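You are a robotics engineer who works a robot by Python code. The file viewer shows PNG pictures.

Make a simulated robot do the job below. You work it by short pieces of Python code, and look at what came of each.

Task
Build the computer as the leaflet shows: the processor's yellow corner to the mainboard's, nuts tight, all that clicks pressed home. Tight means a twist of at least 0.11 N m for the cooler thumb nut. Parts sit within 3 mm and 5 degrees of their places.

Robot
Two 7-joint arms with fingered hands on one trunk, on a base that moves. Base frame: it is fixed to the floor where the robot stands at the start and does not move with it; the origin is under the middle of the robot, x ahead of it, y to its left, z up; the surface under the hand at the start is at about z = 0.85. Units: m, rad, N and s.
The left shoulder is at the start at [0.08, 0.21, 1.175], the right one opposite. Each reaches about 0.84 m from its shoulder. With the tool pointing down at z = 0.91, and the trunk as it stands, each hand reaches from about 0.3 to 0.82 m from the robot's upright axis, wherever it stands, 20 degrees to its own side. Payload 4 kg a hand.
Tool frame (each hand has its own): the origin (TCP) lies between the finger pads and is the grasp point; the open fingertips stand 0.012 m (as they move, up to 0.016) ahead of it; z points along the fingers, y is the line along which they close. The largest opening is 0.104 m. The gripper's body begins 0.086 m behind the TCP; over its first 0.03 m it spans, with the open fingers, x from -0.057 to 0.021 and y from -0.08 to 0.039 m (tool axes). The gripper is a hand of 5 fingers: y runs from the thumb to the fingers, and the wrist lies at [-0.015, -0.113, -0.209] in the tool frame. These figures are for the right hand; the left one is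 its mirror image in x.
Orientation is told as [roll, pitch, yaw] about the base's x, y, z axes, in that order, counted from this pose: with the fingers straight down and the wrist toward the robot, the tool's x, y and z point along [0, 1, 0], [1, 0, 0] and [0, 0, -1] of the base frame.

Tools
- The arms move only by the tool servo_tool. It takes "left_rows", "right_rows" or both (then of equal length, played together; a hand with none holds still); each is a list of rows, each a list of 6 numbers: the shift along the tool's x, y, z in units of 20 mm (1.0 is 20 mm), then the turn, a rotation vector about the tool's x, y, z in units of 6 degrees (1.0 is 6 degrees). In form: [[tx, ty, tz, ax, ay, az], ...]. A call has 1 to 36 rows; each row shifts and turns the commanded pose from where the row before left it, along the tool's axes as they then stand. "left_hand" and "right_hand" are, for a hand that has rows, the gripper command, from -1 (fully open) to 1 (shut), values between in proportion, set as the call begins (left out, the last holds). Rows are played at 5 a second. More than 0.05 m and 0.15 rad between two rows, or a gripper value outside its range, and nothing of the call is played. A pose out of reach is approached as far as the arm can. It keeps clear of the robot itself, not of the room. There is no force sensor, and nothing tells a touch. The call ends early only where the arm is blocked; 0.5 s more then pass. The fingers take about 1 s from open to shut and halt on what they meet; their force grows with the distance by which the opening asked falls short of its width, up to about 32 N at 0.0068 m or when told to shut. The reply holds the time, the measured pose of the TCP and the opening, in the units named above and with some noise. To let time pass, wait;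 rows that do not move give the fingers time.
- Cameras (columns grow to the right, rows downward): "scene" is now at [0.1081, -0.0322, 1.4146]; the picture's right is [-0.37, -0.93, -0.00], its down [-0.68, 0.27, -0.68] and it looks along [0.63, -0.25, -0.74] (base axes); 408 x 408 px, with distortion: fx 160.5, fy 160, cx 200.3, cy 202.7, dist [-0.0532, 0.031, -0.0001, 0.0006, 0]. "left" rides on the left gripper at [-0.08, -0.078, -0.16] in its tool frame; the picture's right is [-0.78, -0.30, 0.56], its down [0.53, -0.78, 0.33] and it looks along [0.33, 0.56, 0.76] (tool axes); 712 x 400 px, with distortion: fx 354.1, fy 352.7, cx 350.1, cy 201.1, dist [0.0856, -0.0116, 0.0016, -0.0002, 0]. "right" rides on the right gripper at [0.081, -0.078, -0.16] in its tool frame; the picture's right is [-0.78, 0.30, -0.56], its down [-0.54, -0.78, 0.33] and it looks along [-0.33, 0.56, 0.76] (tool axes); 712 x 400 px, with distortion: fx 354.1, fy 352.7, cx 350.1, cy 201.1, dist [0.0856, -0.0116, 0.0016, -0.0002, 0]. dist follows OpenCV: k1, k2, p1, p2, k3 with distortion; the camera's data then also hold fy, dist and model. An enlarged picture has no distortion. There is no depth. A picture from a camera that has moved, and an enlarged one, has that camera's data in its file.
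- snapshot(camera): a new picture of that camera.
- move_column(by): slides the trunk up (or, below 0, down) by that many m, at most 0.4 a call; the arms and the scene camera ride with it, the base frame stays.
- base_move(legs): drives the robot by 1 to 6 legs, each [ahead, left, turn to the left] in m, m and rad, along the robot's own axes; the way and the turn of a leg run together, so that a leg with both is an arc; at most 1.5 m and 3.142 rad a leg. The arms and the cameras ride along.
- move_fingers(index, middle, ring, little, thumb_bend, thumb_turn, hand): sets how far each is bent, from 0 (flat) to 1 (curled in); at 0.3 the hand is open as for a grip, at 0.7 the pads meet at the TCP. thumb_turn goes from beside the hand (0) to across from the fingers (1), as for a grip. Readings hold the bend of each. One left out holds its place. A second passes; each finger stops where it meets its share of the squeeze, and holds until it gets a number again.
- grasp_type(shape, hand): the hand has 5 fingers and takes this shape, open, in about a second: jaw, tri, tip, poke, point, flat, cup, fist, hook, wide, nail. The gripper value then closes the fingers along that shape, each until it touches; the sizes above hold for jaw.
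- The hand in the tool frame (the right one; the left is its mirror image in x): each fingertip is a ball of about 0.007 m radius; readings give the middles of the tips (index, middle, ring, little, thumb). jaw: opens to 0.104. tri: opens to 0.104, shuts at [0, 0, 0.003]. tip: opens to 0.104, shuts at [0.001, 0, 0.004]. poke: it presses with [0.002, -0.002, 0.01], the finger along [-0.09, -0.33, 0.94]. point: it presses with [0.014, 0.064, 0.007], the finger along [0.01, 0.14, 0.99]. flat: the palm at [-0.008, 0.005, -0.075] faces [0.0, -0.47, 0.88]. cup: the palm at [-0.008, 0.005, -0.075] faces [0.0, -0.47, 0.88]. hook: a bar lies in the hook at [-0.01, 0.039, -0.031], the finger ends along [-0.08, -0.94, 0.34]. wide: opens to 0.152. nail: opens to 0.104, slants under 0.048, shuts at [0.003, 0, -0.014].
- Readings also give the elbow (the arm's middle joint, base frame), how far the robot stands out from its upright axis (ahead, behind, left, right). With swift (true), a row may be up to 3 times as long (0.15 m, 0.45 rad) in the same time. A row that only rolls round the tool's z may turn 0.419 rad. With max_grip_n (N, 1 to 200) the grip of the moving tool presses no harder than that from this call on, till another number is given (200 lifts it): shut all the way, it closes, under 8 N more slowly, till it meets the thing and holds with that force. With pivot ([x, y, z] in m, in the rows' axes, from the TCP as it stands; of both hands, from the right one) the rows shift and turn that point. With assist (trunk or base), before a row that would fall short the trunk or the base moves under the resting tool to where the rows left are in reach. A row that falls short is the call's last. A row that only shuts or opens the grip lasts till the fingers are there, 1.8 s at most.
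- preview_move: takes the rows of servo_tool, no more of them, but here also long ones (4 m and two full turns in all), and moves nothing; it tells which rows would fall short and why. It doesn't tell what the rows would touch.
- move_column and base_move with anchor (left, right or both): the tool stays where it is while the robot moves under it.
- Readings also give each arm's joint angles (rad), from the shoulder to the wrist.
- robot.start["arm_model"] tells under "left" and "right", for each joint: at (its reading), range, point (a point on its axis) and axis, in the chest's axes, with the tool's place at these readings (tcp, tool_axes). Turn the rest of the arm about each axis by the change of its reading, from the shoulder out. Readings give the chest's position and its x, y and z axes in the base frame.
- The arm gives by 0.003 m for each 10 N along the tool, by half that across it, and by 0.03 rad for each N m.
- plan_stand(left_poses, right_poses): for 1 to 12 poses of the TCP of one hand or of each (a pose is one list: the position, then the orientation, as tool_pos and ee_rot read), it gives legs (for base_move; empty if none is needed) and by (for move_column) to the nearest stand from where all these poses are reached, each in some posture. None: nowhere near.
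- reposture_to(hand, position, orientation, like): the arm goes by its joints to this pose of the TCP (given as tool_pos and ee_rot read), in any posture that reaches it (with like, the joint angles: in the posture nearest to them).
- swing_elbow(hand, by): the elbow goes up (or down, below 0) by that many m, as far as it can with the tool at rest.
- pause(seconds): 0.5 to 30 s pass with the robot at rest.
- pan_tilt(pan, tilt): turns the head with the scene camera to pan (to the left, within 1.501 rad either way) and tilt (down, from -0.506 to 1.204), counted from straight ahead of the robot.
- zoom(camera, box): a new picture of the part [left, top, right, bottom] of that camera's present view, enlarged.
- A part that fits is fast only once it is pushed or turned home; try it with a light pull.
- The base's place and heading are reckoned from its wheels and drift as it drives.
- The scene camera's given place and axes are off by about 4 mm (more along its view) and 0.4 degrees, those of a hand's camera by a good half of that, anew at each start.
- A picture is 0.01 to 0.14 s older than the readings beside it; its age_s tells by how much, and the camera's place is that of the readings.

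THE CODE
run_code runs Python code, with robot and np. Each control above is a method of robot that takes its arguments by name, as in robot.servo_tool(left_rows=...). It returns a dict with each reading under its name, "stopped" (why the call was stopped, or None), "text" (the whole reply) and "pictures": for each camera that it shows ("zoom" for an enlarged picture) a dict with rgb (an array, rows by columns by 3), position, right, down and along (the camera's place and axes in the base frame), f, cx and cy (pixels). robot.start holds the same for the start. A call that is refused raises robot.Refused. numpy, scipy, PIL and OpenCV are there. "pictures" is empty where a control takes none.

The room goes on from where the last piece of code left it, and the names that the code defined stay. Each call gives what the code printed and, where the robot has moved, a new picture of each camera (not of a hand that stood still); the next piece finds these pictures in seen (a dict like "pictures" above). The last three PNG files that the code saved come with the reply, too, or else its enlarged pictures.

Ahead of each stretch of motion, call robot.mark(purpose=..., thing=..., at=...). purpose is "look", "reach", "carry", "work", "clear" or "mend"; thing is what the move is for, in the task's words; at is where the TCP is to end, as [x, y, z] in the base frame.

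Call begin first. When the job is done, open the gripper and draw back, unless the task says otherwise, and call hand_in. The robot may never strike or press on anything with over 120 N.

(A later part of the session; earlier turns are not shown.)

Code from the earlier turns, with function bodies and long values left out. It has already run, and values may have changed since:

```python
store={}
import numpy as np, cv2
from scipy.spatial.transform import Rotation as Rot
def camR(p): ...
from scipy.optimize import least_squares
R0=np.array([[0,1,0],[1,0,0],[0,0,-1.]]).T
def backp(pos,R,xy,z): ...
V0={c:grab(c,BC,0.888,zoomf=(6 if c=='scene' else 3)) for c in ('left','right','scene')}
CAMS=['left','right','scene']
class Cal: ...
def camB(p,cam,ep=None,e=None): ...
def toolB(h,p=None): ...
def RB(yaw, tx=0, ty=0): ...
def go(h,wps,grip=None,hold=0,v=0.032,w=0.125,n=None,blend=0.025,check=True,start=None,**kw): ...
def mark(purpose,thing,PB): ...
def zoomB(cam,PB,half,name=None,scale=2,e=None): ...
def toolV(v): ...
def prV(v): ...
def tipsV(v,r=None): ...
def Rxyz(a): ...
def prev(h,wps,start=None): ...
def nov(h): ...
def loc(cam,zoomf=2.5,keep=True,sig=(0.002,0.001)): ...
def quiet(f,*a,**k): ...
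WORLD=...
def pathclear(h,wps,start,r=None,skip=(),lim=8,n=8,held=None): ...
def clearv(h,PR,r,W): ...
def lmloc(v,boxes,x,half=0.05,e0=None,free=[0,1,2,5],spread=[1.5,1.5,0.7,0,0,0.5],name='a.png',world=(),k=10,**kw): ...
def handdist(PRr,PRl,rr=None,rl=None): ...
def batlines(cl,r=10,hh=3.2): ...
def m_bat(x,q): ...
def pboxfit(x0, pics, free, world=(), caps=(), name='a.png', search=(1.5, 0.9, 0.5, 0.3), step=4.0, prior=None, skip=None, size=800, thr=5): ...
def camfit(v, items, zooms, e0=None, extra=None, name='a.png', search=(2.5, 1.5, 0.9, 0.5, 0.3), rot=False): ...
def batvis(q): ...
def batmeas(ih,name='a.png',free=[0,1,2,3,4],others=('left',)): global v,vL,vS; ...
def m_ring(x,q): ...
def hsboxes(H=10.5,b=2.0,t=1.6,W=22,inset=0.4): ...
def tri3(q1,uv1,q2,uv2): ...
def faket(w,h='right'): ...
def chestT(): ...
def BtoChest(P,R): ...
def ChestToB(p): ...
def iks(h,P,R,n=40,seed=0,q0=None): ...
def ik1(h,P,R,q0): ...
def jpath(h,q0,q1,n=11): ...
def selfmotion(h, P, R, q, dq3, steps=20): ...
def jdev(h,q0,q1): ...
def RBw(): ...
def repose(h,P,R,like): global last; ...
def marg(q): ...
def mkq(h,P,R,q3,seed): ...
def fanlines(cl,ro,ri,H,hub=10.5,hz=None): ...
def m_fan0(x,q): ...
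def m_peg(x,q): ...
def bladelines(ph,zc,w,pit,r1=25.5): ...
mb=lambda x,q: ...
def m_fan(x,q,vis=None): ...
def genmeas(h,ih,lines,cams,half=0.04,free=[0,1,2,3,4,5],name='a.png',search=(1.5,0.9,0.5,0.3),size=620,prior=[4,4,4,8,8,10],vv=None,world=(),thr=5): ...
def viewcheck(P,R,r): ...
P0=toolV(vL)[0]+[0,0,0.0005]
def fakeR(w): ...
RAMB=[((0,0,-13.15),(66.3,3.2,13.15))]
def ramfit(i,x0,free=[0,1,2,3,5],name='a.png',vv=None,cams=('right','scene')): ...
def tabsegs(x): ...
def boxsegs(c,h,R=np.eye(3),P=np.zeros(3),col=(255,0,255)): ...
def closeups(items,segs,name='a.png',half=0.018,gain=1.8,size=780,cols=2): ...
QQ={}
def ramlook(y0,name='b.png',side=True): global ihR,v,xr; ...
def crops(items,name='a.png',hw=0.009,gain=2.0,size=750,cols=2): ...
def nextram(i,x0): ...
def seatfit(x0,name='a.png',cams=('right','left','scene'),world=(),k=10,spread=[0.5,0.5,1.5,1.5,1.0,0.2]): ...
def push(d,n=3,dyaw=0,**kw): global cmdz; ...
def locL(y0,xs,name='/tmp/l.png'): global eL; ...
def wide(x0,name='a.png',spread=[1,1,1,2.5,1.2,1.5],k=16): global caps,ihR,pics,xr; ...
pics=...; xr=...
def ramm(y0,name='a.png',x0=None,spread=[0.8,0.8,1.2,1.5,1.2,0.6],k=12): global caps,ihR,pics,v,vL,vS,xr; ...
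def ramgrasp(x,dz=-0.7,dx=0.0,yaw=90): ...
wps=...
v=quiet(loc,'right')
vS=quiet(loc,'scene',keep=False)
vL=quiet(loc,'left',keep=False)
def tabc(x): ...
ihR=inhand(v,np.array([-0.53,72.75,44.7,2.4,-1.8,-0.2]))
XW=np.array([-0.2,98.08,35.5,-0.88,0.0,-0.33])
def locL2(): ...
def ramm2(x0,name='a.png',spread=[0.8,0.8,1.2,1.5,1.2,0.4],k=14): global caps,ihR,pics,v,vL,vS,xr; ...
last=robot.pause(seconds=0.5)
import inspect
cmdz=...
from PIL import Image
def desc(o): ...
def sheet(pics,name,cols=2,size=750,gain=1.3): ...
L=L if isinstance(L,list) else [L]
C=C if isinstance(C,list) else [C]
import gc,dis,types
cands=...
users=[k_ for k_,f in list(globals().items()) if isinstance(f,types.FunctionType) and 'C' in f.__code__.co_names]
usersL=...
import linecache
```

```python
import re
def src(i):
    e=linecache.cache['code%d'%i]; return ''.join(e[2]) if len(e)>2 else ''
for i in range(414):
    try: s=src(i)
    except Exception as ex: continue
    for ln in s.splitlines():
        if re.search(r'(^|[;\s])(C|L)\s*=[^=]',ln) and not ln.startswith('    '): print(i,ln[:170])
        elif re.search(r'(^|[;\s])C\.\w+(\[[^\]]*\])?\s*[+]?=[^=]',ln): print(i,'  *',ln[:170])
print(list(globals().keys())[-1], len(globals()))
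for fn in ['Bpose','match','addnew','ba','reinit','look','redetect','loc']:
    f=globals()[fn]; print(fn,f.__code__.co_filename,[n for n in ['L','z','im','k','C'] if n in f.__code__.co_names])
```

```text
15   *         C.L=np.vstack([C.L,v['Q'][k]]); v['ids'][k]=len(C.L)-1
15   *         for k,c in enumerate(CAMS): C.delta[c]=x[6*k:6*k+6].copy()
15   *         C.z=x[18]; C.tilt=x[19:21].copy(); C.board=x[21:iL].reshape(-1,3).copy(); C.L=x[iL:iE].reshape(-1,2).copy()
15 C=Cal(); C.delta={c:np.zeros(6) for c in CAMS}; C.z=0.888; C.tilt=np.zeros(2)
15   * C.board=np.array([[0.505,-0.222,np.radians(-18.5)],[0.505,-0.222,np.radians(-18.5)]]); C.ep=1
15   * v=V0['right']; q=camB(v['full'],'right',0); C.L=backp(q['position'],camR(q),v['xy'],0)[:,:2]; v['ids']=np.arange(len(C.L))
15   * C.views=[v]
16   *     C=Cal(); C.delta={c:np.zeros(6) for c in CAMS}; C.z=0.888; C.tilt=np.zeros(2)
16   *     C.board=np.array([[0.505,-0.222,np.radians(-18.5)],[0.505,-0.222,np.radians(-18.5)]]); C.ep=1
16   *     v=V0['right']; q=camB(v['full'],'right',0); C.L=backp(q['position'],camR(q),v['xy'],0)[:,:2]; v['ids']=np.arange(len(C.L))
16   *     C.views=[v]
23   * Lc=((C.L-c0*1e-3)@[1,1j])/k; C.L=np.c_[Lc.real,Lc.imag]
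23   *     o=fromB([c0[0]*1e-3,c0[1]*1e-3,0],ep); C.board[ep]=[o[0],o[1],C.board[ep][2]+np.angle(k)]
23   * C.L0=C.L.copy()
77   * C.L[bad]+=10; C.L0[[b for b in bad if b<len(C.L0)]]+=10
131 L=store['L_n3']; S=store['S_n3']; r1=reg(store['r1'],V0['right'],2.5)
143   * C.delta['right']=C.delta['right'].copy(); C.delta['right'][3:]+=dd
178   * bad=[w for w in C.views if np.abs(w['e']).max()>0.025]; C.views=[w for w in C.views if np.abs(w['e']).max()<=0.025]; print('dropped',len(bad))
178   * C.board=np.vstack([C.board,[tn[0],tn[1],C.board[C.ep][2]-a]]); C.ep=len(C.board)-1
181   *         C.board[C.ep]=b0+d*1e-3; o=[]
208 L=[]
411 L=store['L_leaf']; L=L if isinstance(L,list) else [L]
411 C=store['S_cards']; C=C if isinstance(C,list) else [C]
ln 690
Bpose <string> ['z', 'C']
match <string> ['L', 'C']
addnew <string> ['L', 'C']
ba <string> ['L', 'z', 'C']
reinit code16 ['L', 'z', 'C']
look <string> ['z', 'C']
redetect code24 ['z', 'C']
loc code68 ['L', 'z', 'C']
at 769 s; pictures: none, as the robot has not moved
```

```python
objs=[o for o in gc.get_objects() if type(o).__name__=='Cal']
print(len(objs),[list(vars(o).keys()) for o in objs])
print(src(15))
```

```text
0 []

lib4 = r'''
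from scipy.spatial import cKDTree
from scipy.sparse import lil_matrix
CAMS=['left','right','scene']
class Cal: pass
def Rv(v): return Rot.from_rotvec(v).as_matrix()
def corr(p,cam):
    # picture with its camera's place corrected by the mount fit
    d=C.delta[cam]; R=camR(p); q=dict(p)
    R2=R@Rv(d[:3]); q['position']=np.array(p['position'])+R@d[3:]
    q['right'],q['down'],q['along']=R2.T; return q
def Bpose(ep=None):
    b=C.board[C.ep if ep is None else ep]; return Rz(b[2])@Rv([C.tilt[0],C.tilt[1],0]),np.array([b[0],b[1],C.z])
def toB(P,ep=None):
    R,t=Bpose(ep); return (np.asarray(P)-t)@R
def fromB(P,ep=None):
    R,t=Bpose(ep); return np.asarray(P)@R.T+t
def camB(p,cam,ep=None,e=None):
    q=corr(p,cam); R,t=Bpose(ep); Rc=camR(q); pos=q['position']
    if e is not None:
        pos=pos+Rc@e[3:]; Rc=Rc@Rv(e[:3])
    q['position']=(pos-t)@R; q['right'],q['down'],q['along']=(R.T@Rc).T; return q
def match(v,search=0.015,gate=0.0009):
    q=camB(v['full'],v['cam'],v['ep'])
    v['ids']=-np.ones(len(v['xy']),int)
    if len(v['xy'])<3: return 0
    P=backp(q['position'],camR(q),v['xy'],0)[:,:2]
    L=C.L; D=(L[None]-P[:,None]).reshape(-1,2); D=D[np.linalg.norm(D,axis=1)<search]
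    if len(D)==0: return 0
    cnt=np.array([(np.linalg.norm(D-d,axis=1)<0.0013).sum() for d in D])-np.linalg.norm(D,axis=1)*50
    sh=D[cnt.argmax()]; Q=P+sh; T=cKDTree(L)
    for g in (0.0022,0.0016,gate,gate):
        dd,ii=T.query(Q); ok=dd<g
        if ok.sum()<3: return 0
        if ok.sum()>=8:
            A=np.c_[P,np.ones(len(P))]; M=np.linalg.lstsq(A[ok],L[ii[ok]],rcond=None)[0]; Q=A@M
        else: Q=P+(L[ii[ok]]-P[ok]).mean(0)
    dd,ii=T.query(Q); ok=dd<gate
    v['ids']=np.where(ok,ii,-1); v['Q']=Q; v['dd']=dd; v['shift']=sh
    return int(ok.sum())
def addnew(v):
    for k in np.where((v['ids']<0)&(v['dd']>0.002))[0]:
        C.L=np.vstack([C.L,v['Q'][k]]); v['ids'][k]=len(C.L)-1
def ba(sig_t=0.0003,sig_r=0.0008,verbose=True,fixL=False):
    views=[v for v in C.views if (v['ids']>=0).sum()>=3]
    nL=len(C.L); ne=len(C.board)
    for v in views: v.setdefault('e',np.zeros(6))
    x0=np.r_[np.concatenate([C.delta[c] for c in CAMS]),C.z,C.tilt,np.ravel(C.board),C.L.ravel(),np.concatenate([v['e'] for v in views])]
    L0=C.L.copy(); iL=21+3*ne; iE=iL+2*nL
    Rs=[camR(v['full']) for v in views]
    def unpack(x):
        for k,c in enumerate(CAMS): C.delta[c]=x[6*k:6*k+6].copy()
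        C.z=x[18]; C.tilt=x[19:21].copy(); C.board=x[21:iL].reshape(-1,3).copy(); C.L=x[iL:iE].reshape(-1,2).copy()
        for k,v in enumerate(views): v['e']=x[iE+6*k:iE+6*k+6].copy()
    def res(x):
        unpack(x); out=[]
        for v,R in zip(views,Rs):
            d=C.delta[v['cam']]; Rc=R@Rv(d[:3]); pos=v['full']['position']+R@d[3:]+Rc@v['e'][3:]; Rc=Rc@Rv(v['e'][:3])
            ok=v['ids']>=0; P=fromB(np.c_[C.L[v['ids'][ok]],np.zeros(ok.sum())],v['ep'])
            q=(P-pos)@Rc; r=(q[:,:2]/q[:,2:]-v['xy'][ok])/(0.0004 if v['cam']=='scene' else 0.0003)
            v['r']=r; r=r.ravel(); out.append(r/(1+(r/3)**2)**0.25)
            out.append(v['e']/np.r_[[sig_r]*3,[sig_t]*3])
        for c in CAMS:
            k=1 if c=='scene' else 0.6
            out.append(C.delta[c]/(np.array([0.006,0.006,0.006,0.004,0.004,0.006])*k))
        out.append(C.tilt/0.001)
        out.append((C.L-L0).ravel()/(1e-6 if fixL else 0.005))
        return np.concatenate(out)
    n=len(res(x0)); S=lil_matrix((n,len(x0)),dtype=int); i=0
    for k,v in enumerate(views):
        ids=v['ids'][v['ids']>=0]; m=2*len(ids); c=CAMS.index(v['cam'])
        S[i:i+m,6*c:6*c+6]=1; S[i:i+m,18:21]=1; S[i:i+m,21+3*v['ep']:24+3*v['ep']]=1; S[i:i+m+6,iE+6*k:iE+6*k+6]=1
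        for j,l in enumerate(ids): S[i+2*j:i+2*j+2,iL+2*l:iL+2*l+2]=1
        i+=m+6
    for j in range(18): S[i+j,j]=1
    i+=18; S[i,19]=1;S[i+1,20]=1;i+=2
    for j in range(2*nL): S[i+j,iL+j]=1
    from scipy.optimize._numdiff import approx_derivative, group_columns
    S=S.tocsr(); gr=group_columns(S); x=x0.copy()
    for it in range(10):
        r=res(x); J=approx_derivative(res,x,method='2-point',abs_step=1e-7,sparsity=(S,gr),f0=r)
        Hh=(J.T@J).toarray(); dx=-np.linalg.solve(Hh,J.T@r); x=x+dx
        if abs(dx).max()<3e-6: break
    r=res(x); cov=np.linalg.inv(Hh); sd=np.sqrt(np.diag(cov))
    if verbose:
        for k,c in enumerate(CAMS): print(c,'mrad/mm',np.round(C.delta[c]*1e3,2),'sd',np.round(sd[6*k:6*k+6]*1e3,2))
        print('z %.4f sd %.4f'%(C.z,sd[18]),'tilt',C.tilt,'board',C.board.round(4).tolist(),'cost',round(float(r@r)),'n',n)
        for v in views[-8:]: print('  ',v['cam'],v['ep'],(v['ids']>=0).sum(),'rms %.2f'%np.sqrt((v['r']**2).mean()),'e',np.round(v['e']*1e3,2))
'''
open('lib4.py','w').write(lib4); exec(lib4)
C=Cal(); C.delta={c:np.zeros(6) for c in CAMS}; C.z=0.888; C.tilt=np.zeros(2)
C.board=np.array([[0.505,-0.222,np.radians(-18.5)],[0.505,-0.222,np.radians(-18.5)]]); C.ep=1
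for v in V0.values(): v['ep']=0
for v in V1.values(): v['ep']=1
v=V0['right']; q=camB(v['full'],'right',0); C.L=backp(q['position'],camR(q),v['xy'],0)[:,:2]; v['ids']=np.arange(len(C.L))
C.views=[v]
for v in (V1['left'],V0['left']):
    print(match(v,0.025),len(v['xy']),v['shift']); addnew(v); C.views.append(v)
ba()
at 769 s; pictures: none, as the robot has not moved
```

```python
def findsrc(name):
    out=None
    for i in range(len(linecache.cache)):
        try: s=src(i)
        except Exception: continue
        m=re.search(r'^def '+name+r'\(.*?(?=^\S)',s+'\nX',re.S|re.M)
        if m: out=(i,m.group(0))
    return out
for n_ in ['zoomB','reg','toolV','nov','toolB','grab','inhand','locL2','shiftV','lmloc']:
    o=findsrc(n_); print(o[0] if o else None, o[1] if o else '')
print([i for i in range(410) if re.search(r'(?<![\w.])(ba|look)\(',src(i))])
```

```text
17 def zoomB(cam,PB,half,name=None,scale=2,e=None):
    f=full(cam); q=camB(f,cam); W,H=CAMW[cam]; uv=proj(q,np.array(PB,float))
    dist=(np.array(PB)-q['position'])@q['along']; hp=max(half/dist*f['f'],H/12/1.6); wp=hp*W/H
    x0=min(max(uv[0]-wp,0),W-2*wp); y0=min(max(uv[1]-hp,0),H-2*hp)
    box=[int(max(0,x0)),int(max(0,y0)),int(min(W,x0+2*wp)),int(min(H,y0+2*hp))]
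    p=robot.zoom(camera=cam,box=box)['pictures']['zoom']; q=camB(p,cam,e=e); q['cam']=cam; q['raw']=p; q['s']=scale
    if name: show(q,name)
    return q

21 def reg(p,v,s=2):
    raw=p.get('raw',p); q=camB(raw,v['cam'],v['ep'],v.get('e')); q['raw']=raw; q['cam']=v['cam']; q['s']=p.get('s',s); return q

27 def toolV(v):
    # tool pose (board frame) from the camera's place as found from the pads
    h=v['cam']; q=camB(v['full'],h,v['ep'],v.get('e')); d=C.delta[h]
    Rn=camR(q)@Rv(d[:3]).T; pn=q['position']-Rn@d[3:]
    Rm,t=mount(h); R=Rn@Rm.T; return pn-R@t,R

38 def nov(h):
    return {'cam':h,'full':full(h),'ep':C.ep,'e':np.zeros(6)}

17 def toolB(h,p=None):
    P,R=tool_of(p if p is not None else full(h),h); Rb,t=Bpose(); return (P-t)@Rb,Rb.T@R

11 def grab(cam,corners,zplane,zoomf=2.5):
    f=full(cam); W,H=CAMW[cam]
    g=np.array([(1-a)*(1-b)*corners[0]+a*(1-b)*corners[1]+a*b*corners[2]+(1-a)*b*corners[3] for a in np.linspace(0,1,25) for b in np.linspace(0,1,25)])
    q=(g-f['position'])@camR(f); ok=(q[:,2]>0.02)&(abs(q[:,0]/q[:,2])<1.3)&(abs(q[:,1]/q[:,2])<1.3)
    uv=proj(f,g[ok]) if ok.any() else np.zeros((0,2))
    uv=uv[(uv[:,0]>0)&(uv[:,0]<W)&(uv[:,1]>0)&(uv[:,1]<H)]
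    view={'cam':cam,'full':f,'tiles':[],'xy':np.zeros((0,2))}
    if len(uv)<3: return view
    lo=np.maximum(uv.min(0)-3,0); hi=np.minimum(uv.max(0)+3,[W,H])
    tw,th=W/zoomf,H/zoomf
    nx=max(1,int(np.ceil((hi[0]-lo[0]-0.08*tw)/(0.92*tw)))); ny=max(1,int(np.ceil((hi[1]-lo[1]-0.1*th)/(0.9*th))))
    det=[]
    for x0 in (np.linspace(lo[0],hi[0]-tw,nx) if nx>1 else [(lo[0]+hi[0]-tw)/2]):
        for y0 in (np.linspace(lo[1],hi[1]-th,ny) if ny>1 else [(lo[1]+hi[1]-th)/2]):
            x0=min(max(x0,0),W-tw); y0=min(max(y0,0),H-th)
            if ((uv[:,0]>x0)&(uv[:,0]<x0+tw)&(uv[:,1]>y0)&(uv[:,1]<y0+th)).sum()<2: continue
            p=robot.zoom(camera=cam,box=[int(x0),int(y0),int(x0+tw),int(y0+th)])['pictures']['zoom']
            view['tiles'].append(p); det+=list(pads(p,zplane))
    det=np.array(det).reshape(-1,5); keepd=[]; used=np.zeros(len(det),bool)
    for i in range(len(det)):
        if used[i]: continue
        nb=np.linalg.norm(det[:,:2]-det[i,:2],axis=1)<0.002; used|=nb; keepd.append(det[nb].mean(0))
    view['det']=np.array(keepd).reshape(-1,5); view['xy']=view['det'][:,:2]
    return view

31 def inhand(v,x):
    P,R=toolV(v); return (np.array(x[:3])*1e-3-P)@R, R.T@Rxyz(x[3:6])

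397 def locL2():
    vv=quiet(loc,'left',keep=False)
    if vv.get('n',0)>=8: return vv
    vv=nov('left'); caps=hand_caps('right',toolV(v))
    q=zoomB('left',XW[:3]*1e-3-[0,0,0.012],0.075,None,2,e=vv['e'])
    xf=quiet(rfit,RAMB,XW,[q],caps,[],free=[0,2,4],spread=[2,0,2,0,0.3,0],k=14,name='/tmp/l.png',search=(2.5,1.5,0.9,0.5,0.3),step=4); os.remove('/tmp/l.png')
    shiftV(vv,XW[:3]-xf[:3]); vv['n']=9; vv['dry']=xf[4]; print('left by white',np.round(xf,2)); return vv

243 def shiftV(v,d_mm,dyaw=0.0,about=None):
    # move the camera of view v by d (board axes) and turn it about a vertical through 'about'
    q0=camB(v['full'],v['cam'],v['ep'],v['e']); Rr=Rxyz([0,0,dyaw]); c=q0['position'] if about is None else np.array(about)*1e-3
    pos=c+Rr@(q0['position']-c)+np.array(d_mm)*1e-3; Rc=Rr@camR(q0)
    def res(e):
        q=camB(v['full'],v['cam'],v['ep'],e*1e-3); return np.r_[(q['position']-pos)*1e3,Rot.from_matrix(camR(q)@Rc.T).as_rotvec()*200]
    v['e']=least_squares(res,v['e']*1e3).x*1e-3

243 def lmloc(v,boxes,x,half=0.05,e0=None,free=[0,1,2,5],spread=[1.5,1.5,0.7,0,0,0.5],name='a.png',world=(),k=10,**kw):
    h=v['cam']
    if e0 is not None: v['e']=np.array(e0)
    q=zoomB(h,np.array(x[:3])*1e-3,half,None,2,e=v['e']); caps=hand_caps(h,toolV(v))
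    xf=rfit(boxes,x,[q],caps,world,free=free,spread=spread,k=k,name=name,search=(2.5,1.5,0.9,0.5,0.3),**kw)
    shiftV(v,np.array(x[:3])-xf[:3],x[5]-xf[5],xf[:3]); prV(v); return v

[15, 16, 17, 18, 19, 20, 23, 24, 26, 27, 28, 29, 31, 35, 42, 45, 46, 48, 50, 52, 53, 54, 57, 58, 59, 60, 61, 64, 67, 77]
at 769 s; pictures: none, as the robot has not moved
```

```python
seen_ids={}
VIEWS=[];PICS=[]
def walk(o,path,depth=0):
    if depth>4 or id(o) in seen_ids: return
    if isinstance(o,dict):
        seen_ids[id(o)]=1
        if 'full' in o and 'cam' in o: VIEWS.append((path,o)); return
        if 'raw' in o and 'position' in o: PICS.append((path,o)); return
        for k_,x_ in o.items(): walk(x_,path+'[%r]'%(k_,),depth+1)
    elif isinstance(o,(list,tuple)) and len(o)<300:
        seen_ids[id(o)]=1
        for k_,x_ in enumerate(o): walk(x_,path+'[%d]'%k_,depth+1)
for k_,o in list(globals().items()):
    if k_.startswith('__') or k_ in('VIEWS','PICS','seen_ids','cands','objs'): continue
    walk(o,k_)
for p_,o in VIEWS: print(p_,o['cam'],o.get('ep'),'n',(o['ids']>=0).sum() if 'ids' in o else None,'r' in o,'Q' in o,np.round(o['e']*1e3,1).tolist() if 'e' in o else None)
print(len(PICS)); print([(p_,[k_ for k_ in o if k_ not in ('rgb','position','right','down','along','f','cx','cy','raw')]) for p_,o in PICS][:3]); print([p_ for p_,o in PICS])
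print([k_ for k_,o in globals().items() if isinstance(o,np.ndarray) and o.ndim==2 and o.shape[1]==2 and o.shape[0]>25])
```

```text
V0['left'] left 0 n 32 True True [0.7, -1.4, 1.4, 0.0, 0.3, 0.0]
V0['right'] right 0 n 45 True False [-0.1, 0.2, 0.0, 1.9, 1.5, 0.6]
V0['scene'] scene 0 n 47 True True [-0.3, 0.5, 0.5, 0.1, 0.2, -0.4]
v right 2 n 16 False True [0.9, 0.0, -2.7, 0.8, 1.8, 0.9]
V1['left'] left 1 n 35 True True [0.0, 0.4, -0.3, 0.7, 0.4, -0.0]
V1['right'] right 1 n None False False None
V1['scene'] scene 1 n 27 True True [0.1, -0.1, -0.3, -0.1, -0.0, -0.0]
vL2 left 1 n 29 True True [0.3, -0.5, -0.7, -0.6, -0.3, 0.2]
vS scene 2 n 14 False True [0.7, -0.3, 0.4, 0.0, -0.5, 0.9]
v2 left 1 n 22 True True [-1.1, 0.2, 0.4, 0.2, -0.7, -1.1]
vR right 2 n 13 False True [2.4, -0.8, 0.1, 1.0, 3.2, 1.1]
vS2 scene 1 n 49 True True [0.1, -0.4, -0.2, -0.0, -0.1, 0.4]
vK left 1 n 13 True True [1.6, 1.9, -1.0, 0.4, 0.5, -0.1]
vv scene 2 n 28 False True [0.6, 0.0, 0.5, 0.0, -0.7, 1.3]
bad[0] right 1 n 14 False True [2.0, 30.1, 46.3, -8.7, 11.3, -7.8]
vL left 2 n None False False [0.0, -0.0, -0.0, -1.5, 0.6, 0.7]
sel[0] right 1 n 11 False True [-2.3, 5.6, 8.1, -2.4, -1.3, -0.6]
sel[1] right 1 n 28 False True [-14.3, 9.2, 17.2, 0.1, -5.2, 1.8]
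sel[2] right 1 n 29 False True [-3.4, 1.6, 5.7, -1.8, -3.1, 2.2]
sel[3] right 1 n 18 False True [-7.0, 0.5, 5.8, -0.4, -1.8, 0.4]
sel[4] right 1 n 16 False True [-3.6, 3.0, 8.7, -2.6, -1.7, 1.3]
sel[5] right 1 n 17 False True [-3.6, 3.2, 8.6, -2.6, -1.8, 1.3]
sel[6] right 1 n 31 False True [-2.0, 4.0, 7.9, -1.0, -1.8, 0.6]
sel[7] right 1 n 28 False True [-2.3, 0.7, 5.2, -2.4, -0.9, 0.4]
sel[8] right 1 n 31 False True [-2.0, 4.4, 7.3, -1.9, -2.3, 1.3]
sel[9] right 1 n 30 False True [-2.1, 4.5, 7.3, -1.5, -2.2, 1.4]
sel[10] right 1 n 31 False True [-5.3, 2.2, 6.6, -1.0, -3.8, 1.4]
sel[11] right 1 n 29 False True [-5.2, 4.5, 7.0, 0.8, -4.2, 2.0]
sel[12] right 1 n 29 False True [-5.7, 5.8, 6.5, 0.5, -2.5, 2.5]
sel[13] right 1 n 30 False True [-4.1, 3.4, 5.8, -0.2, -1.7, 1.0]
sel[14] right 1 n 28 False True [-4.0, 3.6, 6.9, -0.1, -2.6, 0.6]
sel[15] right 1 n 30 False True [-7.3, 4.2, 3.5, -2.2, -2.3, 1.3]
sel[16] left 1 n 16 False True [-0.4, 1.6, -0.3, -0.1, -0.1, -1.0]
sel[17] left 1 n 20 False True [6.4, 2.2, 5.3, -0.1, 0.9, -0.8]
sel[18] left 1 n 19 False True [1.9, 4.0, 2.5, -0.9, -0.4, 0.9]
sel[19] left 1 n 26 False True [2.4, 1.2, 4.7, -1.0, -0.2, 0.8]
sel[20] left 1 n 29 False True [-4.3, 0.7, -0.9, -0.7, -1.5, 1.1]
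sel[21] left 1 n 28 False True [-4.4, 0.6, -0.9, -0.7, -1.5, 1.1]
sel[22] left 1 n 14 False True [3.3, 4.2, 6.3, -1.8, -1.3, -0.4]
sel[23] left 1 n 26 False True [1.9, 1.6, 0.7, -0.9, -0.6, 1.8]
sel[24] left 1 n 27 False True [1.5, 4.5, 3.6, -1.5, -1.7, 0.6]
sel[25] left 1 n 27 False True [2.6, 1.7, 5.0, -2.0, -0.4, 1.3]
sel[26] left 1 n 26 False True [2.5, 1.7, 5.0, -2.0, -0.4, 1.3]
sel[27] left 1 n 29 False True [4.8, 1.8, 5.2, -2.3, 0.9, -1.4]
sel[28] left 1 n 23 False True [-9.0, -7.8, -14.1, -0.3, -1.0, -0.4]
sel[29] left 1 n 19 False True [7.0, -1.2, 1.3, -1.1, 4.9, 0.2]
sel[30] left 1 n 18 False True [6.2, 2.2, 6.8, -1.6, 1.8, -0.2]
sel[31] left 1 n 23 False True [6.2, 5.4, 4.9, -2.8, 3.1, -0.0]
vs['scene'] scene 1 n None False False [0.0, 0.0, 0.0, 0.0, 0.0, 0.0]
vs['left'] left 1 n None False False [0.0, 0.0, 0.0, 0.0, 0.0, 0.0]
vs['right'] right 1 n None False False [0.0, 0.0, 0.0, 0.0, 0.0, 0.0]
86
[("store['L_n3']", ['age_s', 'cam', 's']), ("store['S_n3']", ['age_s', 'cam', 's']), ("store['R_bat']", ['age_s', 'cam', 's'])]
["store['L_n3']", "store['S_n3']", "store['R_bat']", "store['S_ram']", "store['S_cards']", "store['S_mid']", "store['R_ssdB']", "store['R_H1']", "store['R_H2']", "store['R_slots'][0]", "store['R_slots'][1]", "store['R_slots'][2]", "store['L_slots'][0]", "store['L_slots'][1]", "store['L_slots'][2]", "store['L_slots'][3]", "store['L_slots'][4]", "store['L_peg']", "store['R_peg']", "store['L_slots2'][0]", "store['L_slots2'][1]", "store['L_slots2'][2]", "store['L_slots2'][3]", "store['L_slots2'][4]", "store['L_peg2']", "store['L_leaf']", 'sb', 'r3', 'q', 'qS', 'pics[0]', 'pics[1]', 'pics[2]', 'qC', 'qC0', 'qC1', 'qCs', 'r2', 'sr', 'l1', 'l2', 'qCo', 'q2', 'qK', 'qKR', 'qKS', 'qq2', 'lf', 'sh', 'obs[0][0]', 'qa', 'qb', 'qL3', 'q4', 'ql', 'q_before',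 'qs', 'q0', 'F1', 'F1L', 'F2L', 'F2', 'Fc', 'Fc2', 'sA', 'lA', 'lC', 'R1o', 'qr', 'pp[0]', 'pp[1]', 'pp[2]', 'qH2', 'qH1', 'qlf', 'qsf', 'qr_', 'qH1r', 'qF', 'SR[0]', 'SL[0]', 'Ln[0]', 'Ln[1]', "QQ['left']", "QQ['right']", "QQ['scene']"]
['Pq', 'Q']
at 769 s; pictures: none, as the robot has not moved
```

```python
C=Cal(); C.delta={c:np.zeros(6) for c in CAMS}; C.z=0.888; C.tilt=np.zeros(2)
C.board=np.array([[0.505,-0.222,np.radians(-18.5)]]*2+[[0.505,-0.222,np.radians(-21)]]); C.ep=2; C.views=[]
Rt=Rxyz(xr[3:6])@ihR[1].T; Pt=xr[:3]*1e-3-Rt@ihR[0]
def pdiff(qa_,qb_): return np.r_[(qa_['position']-qb_['position'])*1e3,Rot.from_matrix(camR(qa_)@camR(qb_).T).as_rotvec()*200]
def setx(x_):
    for k_,c in enumerate(CAMS): C.delta[c]=x_[6*k_:6*k_+6]*1e-3
    C.z=x_[18]*1e-3; C.tilt=x_[19:21]*1e-3; C.board[2]=x_[21:24]*1e-3
def res_(x_):
    setx(x_); o=[]
    for q_,w_ in zip(pics,(v,vS,vL)): o+=list(pdiff(camB(q_['raw'],q_['cam'],2,w_['e']),q_))
    P_,R_=toolV(v); o+=list((P_-Pt)*1e3)+list(Rot.from_matrix(R_@Rt.T).as_rotvec()*200)
    return np.array(o)
x0_=np.r_[np.zeros(18),888,0,0,C.board[2]*1e3]
s_=least_squares(res_,x0_,xtol=1e-14,ftol=1e-14); setx(s_.x); print('res',abs(s_.fun).max(),[q_['cam'] for q_ in pics])
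for c in CAMS: print(c,np.round(C.delta[c]*1e3,2))
print(C.z,C.tilt,C.board[2])
# ep 1 from pictures taken with e=0
def res1(b):
    C.board[1]=b*1e-3; return np.concatenate([pdiff(camB(QQ[c]['raw'],c,1),QQ[c]) for c in ('left','scene','right')])
s1=least_squares(res1,C.board[1]*1e3,xtol=1e-14,ftol=1e-14); print(np.round(res1(s1.x),3),C.board[1])
# check with other pictures of ep 2
for p_,o in PICS:
    d=[abs(pdiff(camB(o['raw'],o['cam'],ep),o)).max() for ep in (1,2)]
    if min(d)<0.01: print(p_,o['cam'],np.round(d,4))
```

```text
res 1.663669202400797e-10 ['right', 'scene', 'left']
left [-2.57 -1.88  3.62  2.22  0.02 -1.92]
right [ 2.64  1.16 -0.45  1.03 -3.04  1.35]
scene [ 0.67 -3.52 -0.72 -6.16  5.3  -1.95]
0.8769142866224025 [-0.0006  0.0001] [ 0.5126 -0.2305 -0.2715]
[ 0.21  -0.745  0.703 -0.195  0.34  -0.014 -0.281 -0.286  0.547 -0.055  0.124 -0.054  0.07   1.029  0.097 -0.045 -0.252  0.085] [ 0.5118 -0.2296 -0.2708]
pp[1] left [1.2553 0.    ]
at 769 s; pictures: none, as the robot has not moved
```

```python
best=[]
for p_,o in PICS:
    for e_ in [None]+[w_['e'] for _,w_ in VIEWS if w_.get('ep')==1 and w_['cam']==o['cam'] and 'e' in w_ and np.linalg.norm(np.array(w_['full']['position'])-o['raw']['position'])<0.004]:
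        def r1_(b):
            C.board[1]=b*1e-3; return pdiff(camB(o['raw'],o['cam'],1,e_),o)
        s1=least_squares(r1_,np.array([505,-222,-323.]),xtol=1e-14,ftol=1e-14)
        if abs(s1.fun).max()<1e-4: best.append((p_,s1.x.round(4)))
print(best)
QL={}
for p_,w_ in VIEWS:
    if 'Q' in w_ and 'r' not in w_ and np.abs(w_['e']).max()<0.025:
        for i_,q_,d_ in zip(w_['ids'],w_['Q'],w_['dd']):
            if i_>=0: QL.setdefault(int(i_),[]).append((q_,d_))
print(len(QL),max(QL))
```

```text
[('lf', array([ 509.9273, -220.4829, -320.8456])), ('pp[1]', array([ 512.5849, -230.4711, -271.4622]))]
55 66
at 769 s; pictures: none, as the robot has not moved
```

```python
C.board[1]=np.array([509.9273,-220.4829,-320.8456])*1e-3
def exactL(w_):
    q_=camB(w_['full'],w_['cam'],w_['ep'],w_['e']); ok=w_['ids']>=0
    if len(w_['r'])!=ok.sum(): return None
    xy=w_['xy'][ok]+w_['r']*(0.0004 if w_['cam']=='scene' else 0.0003)
    return dict(zip(w_['ids'][ok].tolist(),backp(q_['position'],camR(q_),xy,0)[:,:2]))
LL={}
for p_,w_ in VIEWS:
    if 'r' in w_ and w_['ep']==1:
        d_=exactL(w_); 
        if d_ is None: print('len',p_); continue
        print(p_,len(d_),'max diff to earlier %.4f mm'%max([0]+[np.linalg.norm(LL[i_]-x_)*1e3 for i_,x_ in d_.items() if i_ in LL]))
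        for i_,x_ in d_.items(): LL.setdefault(i_,x_)
def r0_(b):
    C.board[0]=b*1e-3; o=[]
    for c in CAMS:
        d_=exactL(V0[c]); o+=[(LL[i_]-x_)*1e3 for i_,x_ in d_.items() if i_ in LL]
    return np.ravel(o)
s0=least_squares(r0_,C.board[1]*1e3); print('ep0',abs(r0_(s0.x)).max(),C.board[0])
for c in CAMS:
    for i_,x_ in exactL(V0[c]).items(): LL.setdefault(i_,x_)
print(len(LL),'missing',[(i_,len(QL[i_])) for i_ in QL if i_ not in LL])
print('check vs dd',max(abs(np.linalg.norm(q_-LL[i_])-d_) for i_ in QL if i_ in LL for q_,d_ in QL[i_])*1e3)
for i_ in QL:
    if i_ not in LL: LL[i_]=np.mean([q_ for q_,d_ in QL[i_]],0)
C.L=np.full((max(LL)+1,2),10.0)+np.arange(max(LL)+1)[:,None]*0.1
for i_,x_ in LL.items(): C.L[i_]=x_
C.L0=C.L.copy(); C.ep=2
import pickle; pickle.dump(vars(C),open('cal_backup.pkl','wb')); C_BACKUP=C
v=loc('right',keep=False); prV(v); vS=loc('scene',keep=False)
```

```text
V1['left'] 35 max diff to earlier 0.0000 mm
V1['scene'] 27 max diff to earlier 0.1424 mm
vL2 29 max diff to earlier 0.1829 mm
v2 22 max diff to earlier 0.0780 mm
vS2 49 max diff to earlier 0.1141 mm
vK 13 max diff to earlier 0.0987 mm
ep0 0.16068807883412584 [ 0.5099 -0.2205 -0.3217]
57 missing [(66, 1)]
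check vs dd 0.13548972369909035
right pads 16 rms 1.31 e [ 1.    0.08 -2.73  0.8   1.82  0.86]
right by pads: B mm [ 1.24 76.52 44.12] rpy [-0.71 -0.39 89.62]
scene pads 15 rms 0.34 e [ 0.68 -0.32  0.32  0.02 -0.53  0.8 ]
at 769 s; pictures: 6459_zoom.png, 6461_zoom.png, 6462_zoom.png
```

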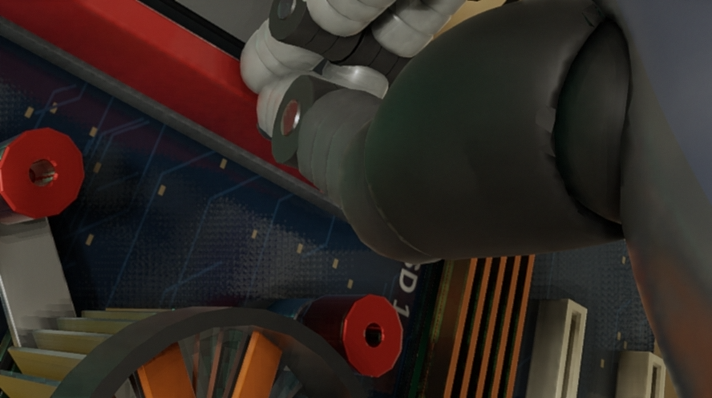

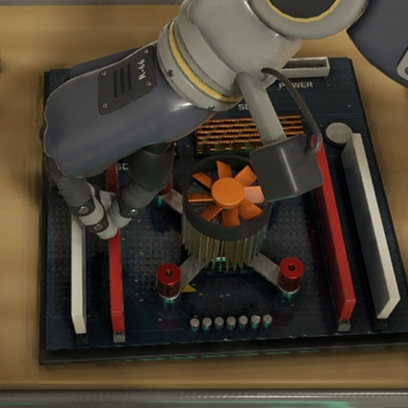

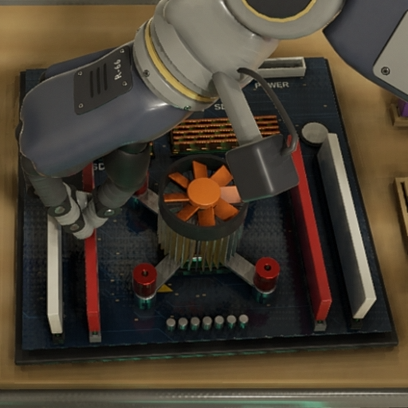

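```python
nfix=0
for i_,lst in QL.items():
    if len(lst)>=4:
        A_=np.array([a for a,b in lst])*1e3; D_=np.array([b for a,b in lst])*1e3
        s_=least_squares(lambda x_:np.linalg.norm(A_-x_,axis=1)-D_,C.L[i_]*1e3)
        if abs(s_.fun).max()<2e-3 and np.linalg.norm(s_.x-C.L[i_]*1e3)<0.4: C.L[i_]=s_.x*1e-3; nfix+=1
print('exact',nfix,'of',len(LL)); C.L0=C.L.copy(); pickle.dump(vars(C),open('cal_backup.pkl','wb'))
v=quiet(loc,'right',keep=False); prV(v)
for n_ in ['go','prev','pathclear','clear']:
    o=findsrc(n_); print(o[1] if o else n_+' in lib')
P0,R0=toolV(v)
wps=[(np.array([0.001,0.075,0.062]),RB(89)),(np.array([0.008,0.045,0.100]),RB(72)),(np.array([0.018,-0.06,0.102]),RB(25)),(np.array([0.022,-0.122,0.072]),RB(0)),(np.array([0.022,-0.129,0.038]),RB(0))]
print(pathclear('right',wps,(np.array([0.001,0.076,0.052]),R0)))
print(prev('right',wps))
Image.new('RGB',(8,8)).save('a.png')
```

```text
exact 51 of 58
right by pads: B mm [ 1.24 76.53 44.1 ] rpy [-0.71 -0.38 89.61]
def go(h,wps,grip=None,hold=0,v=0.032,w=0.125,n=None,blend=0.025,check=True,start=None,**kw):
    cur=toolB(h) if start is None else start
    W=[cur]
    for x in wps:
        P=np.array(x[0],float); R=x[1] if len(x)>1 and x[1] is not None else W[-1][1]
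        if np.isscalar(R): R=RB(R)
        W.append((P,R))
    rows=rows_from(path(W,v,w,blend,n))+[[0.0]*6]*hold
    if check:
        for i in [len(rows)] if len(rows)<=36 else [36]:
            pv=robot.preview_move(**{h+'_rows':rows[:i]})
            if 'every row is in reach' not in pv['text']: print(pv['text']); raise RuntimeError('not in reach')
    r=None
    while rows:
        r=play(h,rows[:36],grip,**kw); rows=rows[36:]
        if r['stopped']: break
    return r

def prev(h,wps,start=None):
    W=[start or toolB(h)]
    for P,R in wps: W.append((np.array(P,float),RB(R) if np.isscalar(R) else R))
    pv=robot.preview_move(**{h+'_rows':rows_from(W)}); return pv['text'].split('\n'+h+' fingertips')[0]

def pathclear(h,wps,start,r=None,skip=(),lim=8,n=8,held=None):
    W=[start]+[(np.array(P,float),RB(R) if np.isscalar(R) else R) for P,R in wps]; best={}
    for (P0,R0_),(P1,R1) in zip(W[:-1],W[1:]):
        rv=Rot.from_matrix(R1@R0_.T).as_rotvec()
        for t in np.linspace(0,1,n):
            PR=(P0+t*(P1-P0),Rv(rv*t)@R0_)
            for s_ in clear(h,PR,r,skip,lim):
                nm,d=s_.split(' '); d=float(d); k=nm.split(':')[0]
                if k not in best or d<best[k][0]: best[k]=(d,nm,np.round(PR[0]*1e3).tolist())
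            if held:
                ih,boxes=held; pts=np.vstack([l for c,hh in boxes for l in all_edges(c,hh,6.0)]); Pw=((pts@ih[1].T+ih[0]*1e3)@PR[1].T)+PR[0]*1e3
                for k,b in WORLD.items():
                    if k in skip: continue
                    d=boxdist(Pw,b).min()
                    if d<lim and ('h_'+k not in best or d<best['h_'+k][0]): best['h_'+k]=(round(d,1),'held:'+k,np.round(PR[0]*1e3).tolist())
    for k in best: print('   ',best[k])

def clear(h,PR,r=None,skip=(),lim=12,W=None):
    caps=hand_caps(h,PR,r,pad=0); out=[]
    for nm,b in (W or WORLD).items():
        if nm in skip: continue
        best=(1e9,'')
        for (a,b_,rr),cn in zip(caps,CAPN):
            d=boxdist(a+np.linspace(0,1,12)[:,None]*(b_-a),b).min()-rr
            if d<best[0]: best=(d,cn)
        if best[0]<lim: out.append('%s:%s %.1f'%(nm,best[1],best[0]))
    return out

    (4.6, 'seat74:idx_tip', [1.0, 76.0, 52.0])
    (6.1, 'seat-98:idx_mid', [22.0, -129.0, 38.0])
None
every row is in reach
at 769 s; pictures: scene, a.png
```

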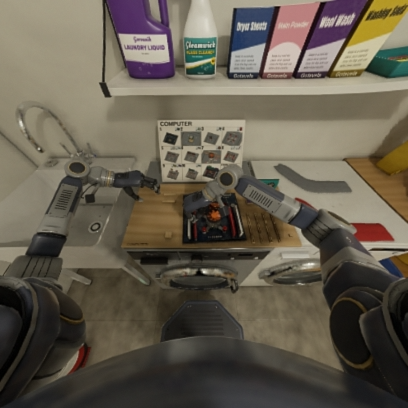

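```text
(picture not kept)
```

```python
st_=(np.array([P0[0],P0[1]-0.0012,cmdz*1e-3]),RB(89.6,0,-0.3))
mark('mend','RAM stick',np.array([0.022,-0.129,0.038]))
wps=[(np.array([0.0012,0.0753,0.080]),RB(88)),(np.array([0.008,0.035,0.104]),RB(68)),(np.array([0.018,-0.06,0.104]),RB(25)),(np.array([0.022,-0.129,0.078]),RB(0)),(np.array([0.022,-0.130,0.039]),RB(0))]
r=go('right',wps,start=st_,blend=0.02)
v=quiet(loc,'right'); prV(v); print(v['n']); vS=quiet(loc,'scene',keep=False); vL=quiet(loc,'left',keep=False); print(vS['n'],vL['n'])
print(np.round(tipsV(v),1))
xw98=seatfit([-0.3,-102.4,35.4,8.4,0,0],name='a.png',cams=('right','scene'))
xr74=seatfit([-0.3,74.3,35.6,-1.5,0,0],name='b.png',cams=('left','scene'))
xwp=seatfit(XW,name='c.png',cams=('left','scene'))
```

```text
t 773.1 stopped None right w 0.0001 q [-0.159, 1.41, -1.974, 2.274, 0.785, -1.88, 2.412] elbowB [-0.08  -0.134  0.307]
right B mm [-206.75   54.66   43.99] rpy [ -1.09  -0.54 -89.11]
right by pads: B mm [-206.75   54.66   43.99] rpy [ -1.09  -0.54 -89.11]
0
18 8
[[-204.6   63.2   40.9]
 [-215.    44.6   48. ]
 [-209.2   31.2  109.3]
 [-211.1   18.7  114.3]
 [-202.7   54.3   44.7]]
fit [   1.67 -103.55   30.86    1.15   -1.99    0.58] sd [0.29 0.3  0.94 1.27 1.06 0.34] inl 67 of 86
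Traceback (most recent call last):
  File "code424", line 7, in <module>
    xw98=seatfit([-0.3,-102.4,35.4,8.4,0,0],name='a.png',cams=('right','scene'))
  File "code340", line 6, in seatfit
    x=rfit(RAMB,np.array(x0,float),pics,caps,wl,spread=spread,k=k,name=name,step=5,size=700)
  File "code206", line 68, in rfit
    if name: sheet([ov(p,mod,best[1],size=size,pad=40) for p in pics if mod(best[1],p)],name)
             ~~~~~^^^^^^^^^^^^^^^^^^^^^^^^^^^^^^^^^^^^^^^^^^^^^^^^^^^^^^^^^^^^^^^^^^^^^^^^^^^
  File "code411", line 8, in sheet
    a=np.clip(p['rgb'].astype(float)*gain,0,255).astype(np.uint8); im=Image.fromarray(a)
              ~^^^^^^^
TypeError: 'Image' object is not subscriptable
at 773 s; pictures: scene, right, 6484_zoom.png, 6486_zoom.png, 6488_zoom.png
```

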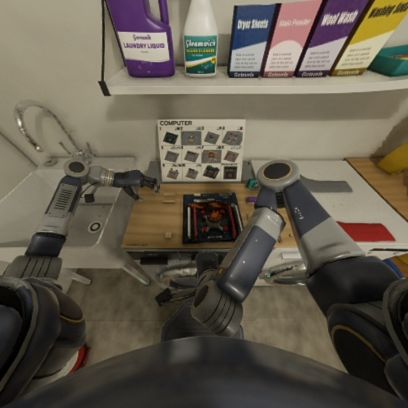

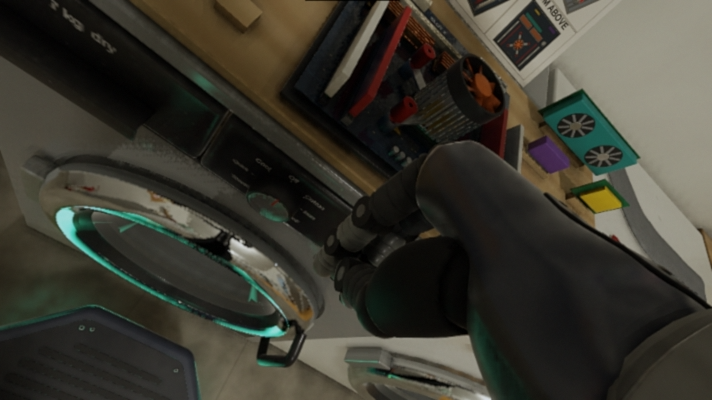

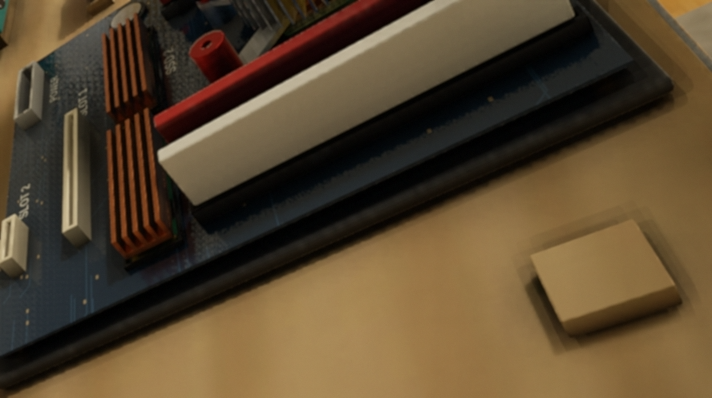

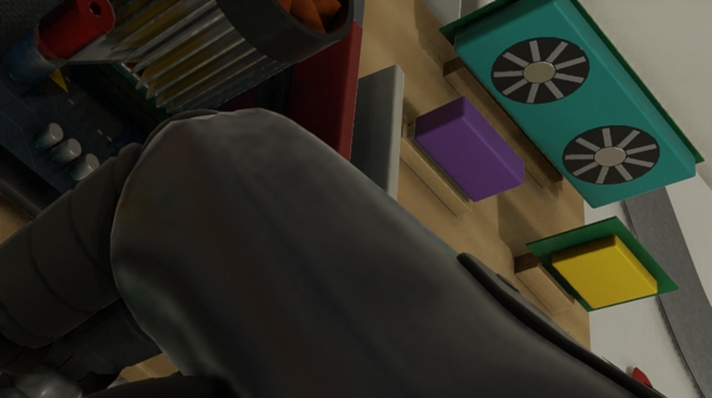

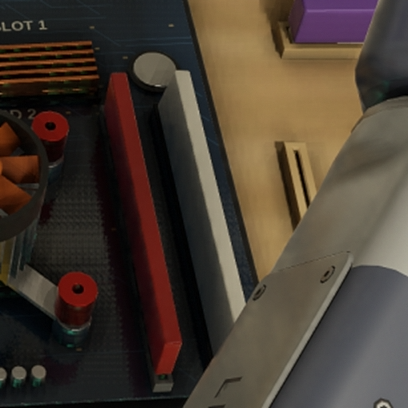

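```python
import ast as _ast, dis as _dis
def _gl(code):
    s_={i_.argval for i_ in _dis.get_instructions(code) if i_.opname in('LOAD_GLOBAL',)}
    for c_ in code.co_consts:
        if hasattr(c_,'co_code'): s_|=_gl(c_)
    return s_
_N=max(int(k_[4:]) for k_ in linecache.cache if k_.startswith('code') and k_[4:].isdigit())
_first=[i_ for i_ in range(380,_N) if "for fn in ['push','bmove'" in src(i_)][0]; print(_first,_N)
_new=set()
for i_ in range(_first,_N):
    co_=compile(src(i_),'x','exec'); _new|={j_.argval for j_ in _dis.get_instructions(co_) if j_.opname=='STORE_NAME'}
_used={}
for k_,f_ in list(globals().items()):
    if isinstance(f_,types.FunctionType):
        fn_=f_.__code__.co_filename
        if fn_.startswith('code') and fn_[4:].isdigit() and int(fn_[4:])>=_first: continue
        for g_ in _gl(f_.__code__)&_new: _used.setdefault(g_,[]).append(k_)
for g_,u_ in _used.items(): print(g_,u_[:12])
import glob
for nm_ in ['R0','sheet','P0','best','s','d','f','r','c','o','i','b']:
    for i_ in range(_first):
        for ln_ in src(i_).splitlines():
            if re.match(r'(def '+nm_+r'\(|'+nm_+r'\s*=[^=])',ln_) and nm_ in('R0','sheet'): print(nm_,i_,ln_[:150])
```

```text
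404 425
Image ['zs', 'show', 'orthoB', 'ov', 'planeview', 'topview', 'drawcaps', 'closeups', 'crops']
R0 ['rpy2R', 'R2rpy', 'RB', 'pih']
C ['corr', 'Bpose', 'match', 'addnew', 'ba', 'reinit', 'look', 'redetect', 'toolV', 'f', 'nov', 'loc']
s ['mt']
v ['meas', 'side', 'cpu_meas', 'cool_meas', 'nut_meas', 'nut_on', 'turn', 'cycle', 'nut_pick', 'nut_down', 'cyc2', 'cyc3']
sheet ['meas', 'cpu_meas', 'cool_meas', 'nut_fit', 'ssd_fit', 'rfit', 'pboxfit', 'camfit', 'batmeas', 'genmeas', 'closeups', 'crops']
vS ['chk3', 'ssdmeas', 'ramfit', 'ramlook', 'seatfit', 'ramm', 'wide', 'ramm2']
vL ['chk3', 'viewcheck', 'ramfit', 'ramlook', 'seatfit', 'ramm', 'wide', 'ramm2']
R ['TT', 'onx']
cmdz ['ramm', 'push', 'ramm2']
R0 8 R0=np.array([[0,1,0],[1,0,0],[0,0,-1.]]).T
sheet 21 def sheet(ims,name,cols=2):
at 773 s; pictures: none, as the robot has not moved
```

```python
R0=np.array([[0,1,0],[1,0,0],[0,0,-1.]]).T
psheet=sheet
m_=re.search(r'^def sheet\(.*?(?=^\S)',src(21)+'\nX',re.S|re.M); exec(m_.group(0)); print(m_.group(0))
_R0=R0.copy(); _sheet=sheet
def guard():
    assert C is C_BACKUP and np.array_equal(R0,_R0) and sheet is _sheet
_go=go
def go(h,wps,*a,start=None,**kw):
    guard()
    if start is not None:
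        Pn,Rn=toolB(h); assert np.linalg.norm(Pn-start[0])<0.02 and np.linalg.norm(Rot.from_matrix(Rn@start[1].T).as_rotvec())<0.08,'start differs from readings'
    return _go(h,wps,*a,start=start,**kw)
v=nov('right'); prV(v); print(last['right_joints'] if 'right_joints' in last else [k_ for k_ in last])
vS=quiet(loc,'scene',keep=False); vL=quiet(loc,'left',keep=False); print(vS['n'],vL['n'],np.round(vS['e']*1e3,1))
xr74=seatfit([-0.3,74.3,35.6,-1.5,0,0],name='b.png',cams=('left','scene','right'))
xwp=seatfit(XW,name='c.png',cams=('left','scene','right'))
q_=zoomB('scene',[0.03,0,0.02],0.17,'a.png',3,e=vS['e'])
```

```text
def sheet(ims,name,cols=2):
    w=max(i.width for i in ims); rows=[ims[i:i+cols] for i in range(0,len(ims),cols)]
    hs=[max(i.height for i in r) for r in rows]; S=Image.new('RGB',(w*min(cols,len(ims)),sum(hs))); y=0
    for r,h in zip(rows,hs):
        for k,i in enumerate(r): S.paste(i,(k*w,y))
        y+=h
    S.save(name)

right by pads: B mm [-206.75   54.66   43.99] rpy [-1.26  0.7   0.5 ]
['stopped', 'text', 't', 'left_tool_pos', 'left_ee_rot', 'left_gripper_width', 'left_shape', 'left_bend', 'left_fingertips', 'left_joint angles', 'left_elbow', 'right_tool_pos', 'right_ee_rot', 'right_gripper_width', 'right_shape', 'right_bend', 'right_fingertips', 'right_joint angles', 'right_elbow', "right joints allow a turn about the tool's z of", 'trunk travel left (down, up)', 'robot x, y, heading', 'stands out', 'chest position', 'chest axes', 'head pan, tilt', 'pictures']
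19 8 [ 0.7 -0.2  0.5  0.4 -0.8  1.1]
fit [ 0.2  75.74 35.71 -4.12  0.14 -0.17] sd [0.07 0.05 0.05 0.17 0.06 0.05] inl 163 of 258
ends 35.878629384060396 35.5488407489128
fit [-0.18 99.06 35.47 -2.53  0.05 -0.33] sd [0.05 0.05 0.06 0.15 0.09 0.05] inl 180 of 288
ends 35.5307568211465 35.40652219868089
at 773 s; pictures: b.png, c.png, a.png
```

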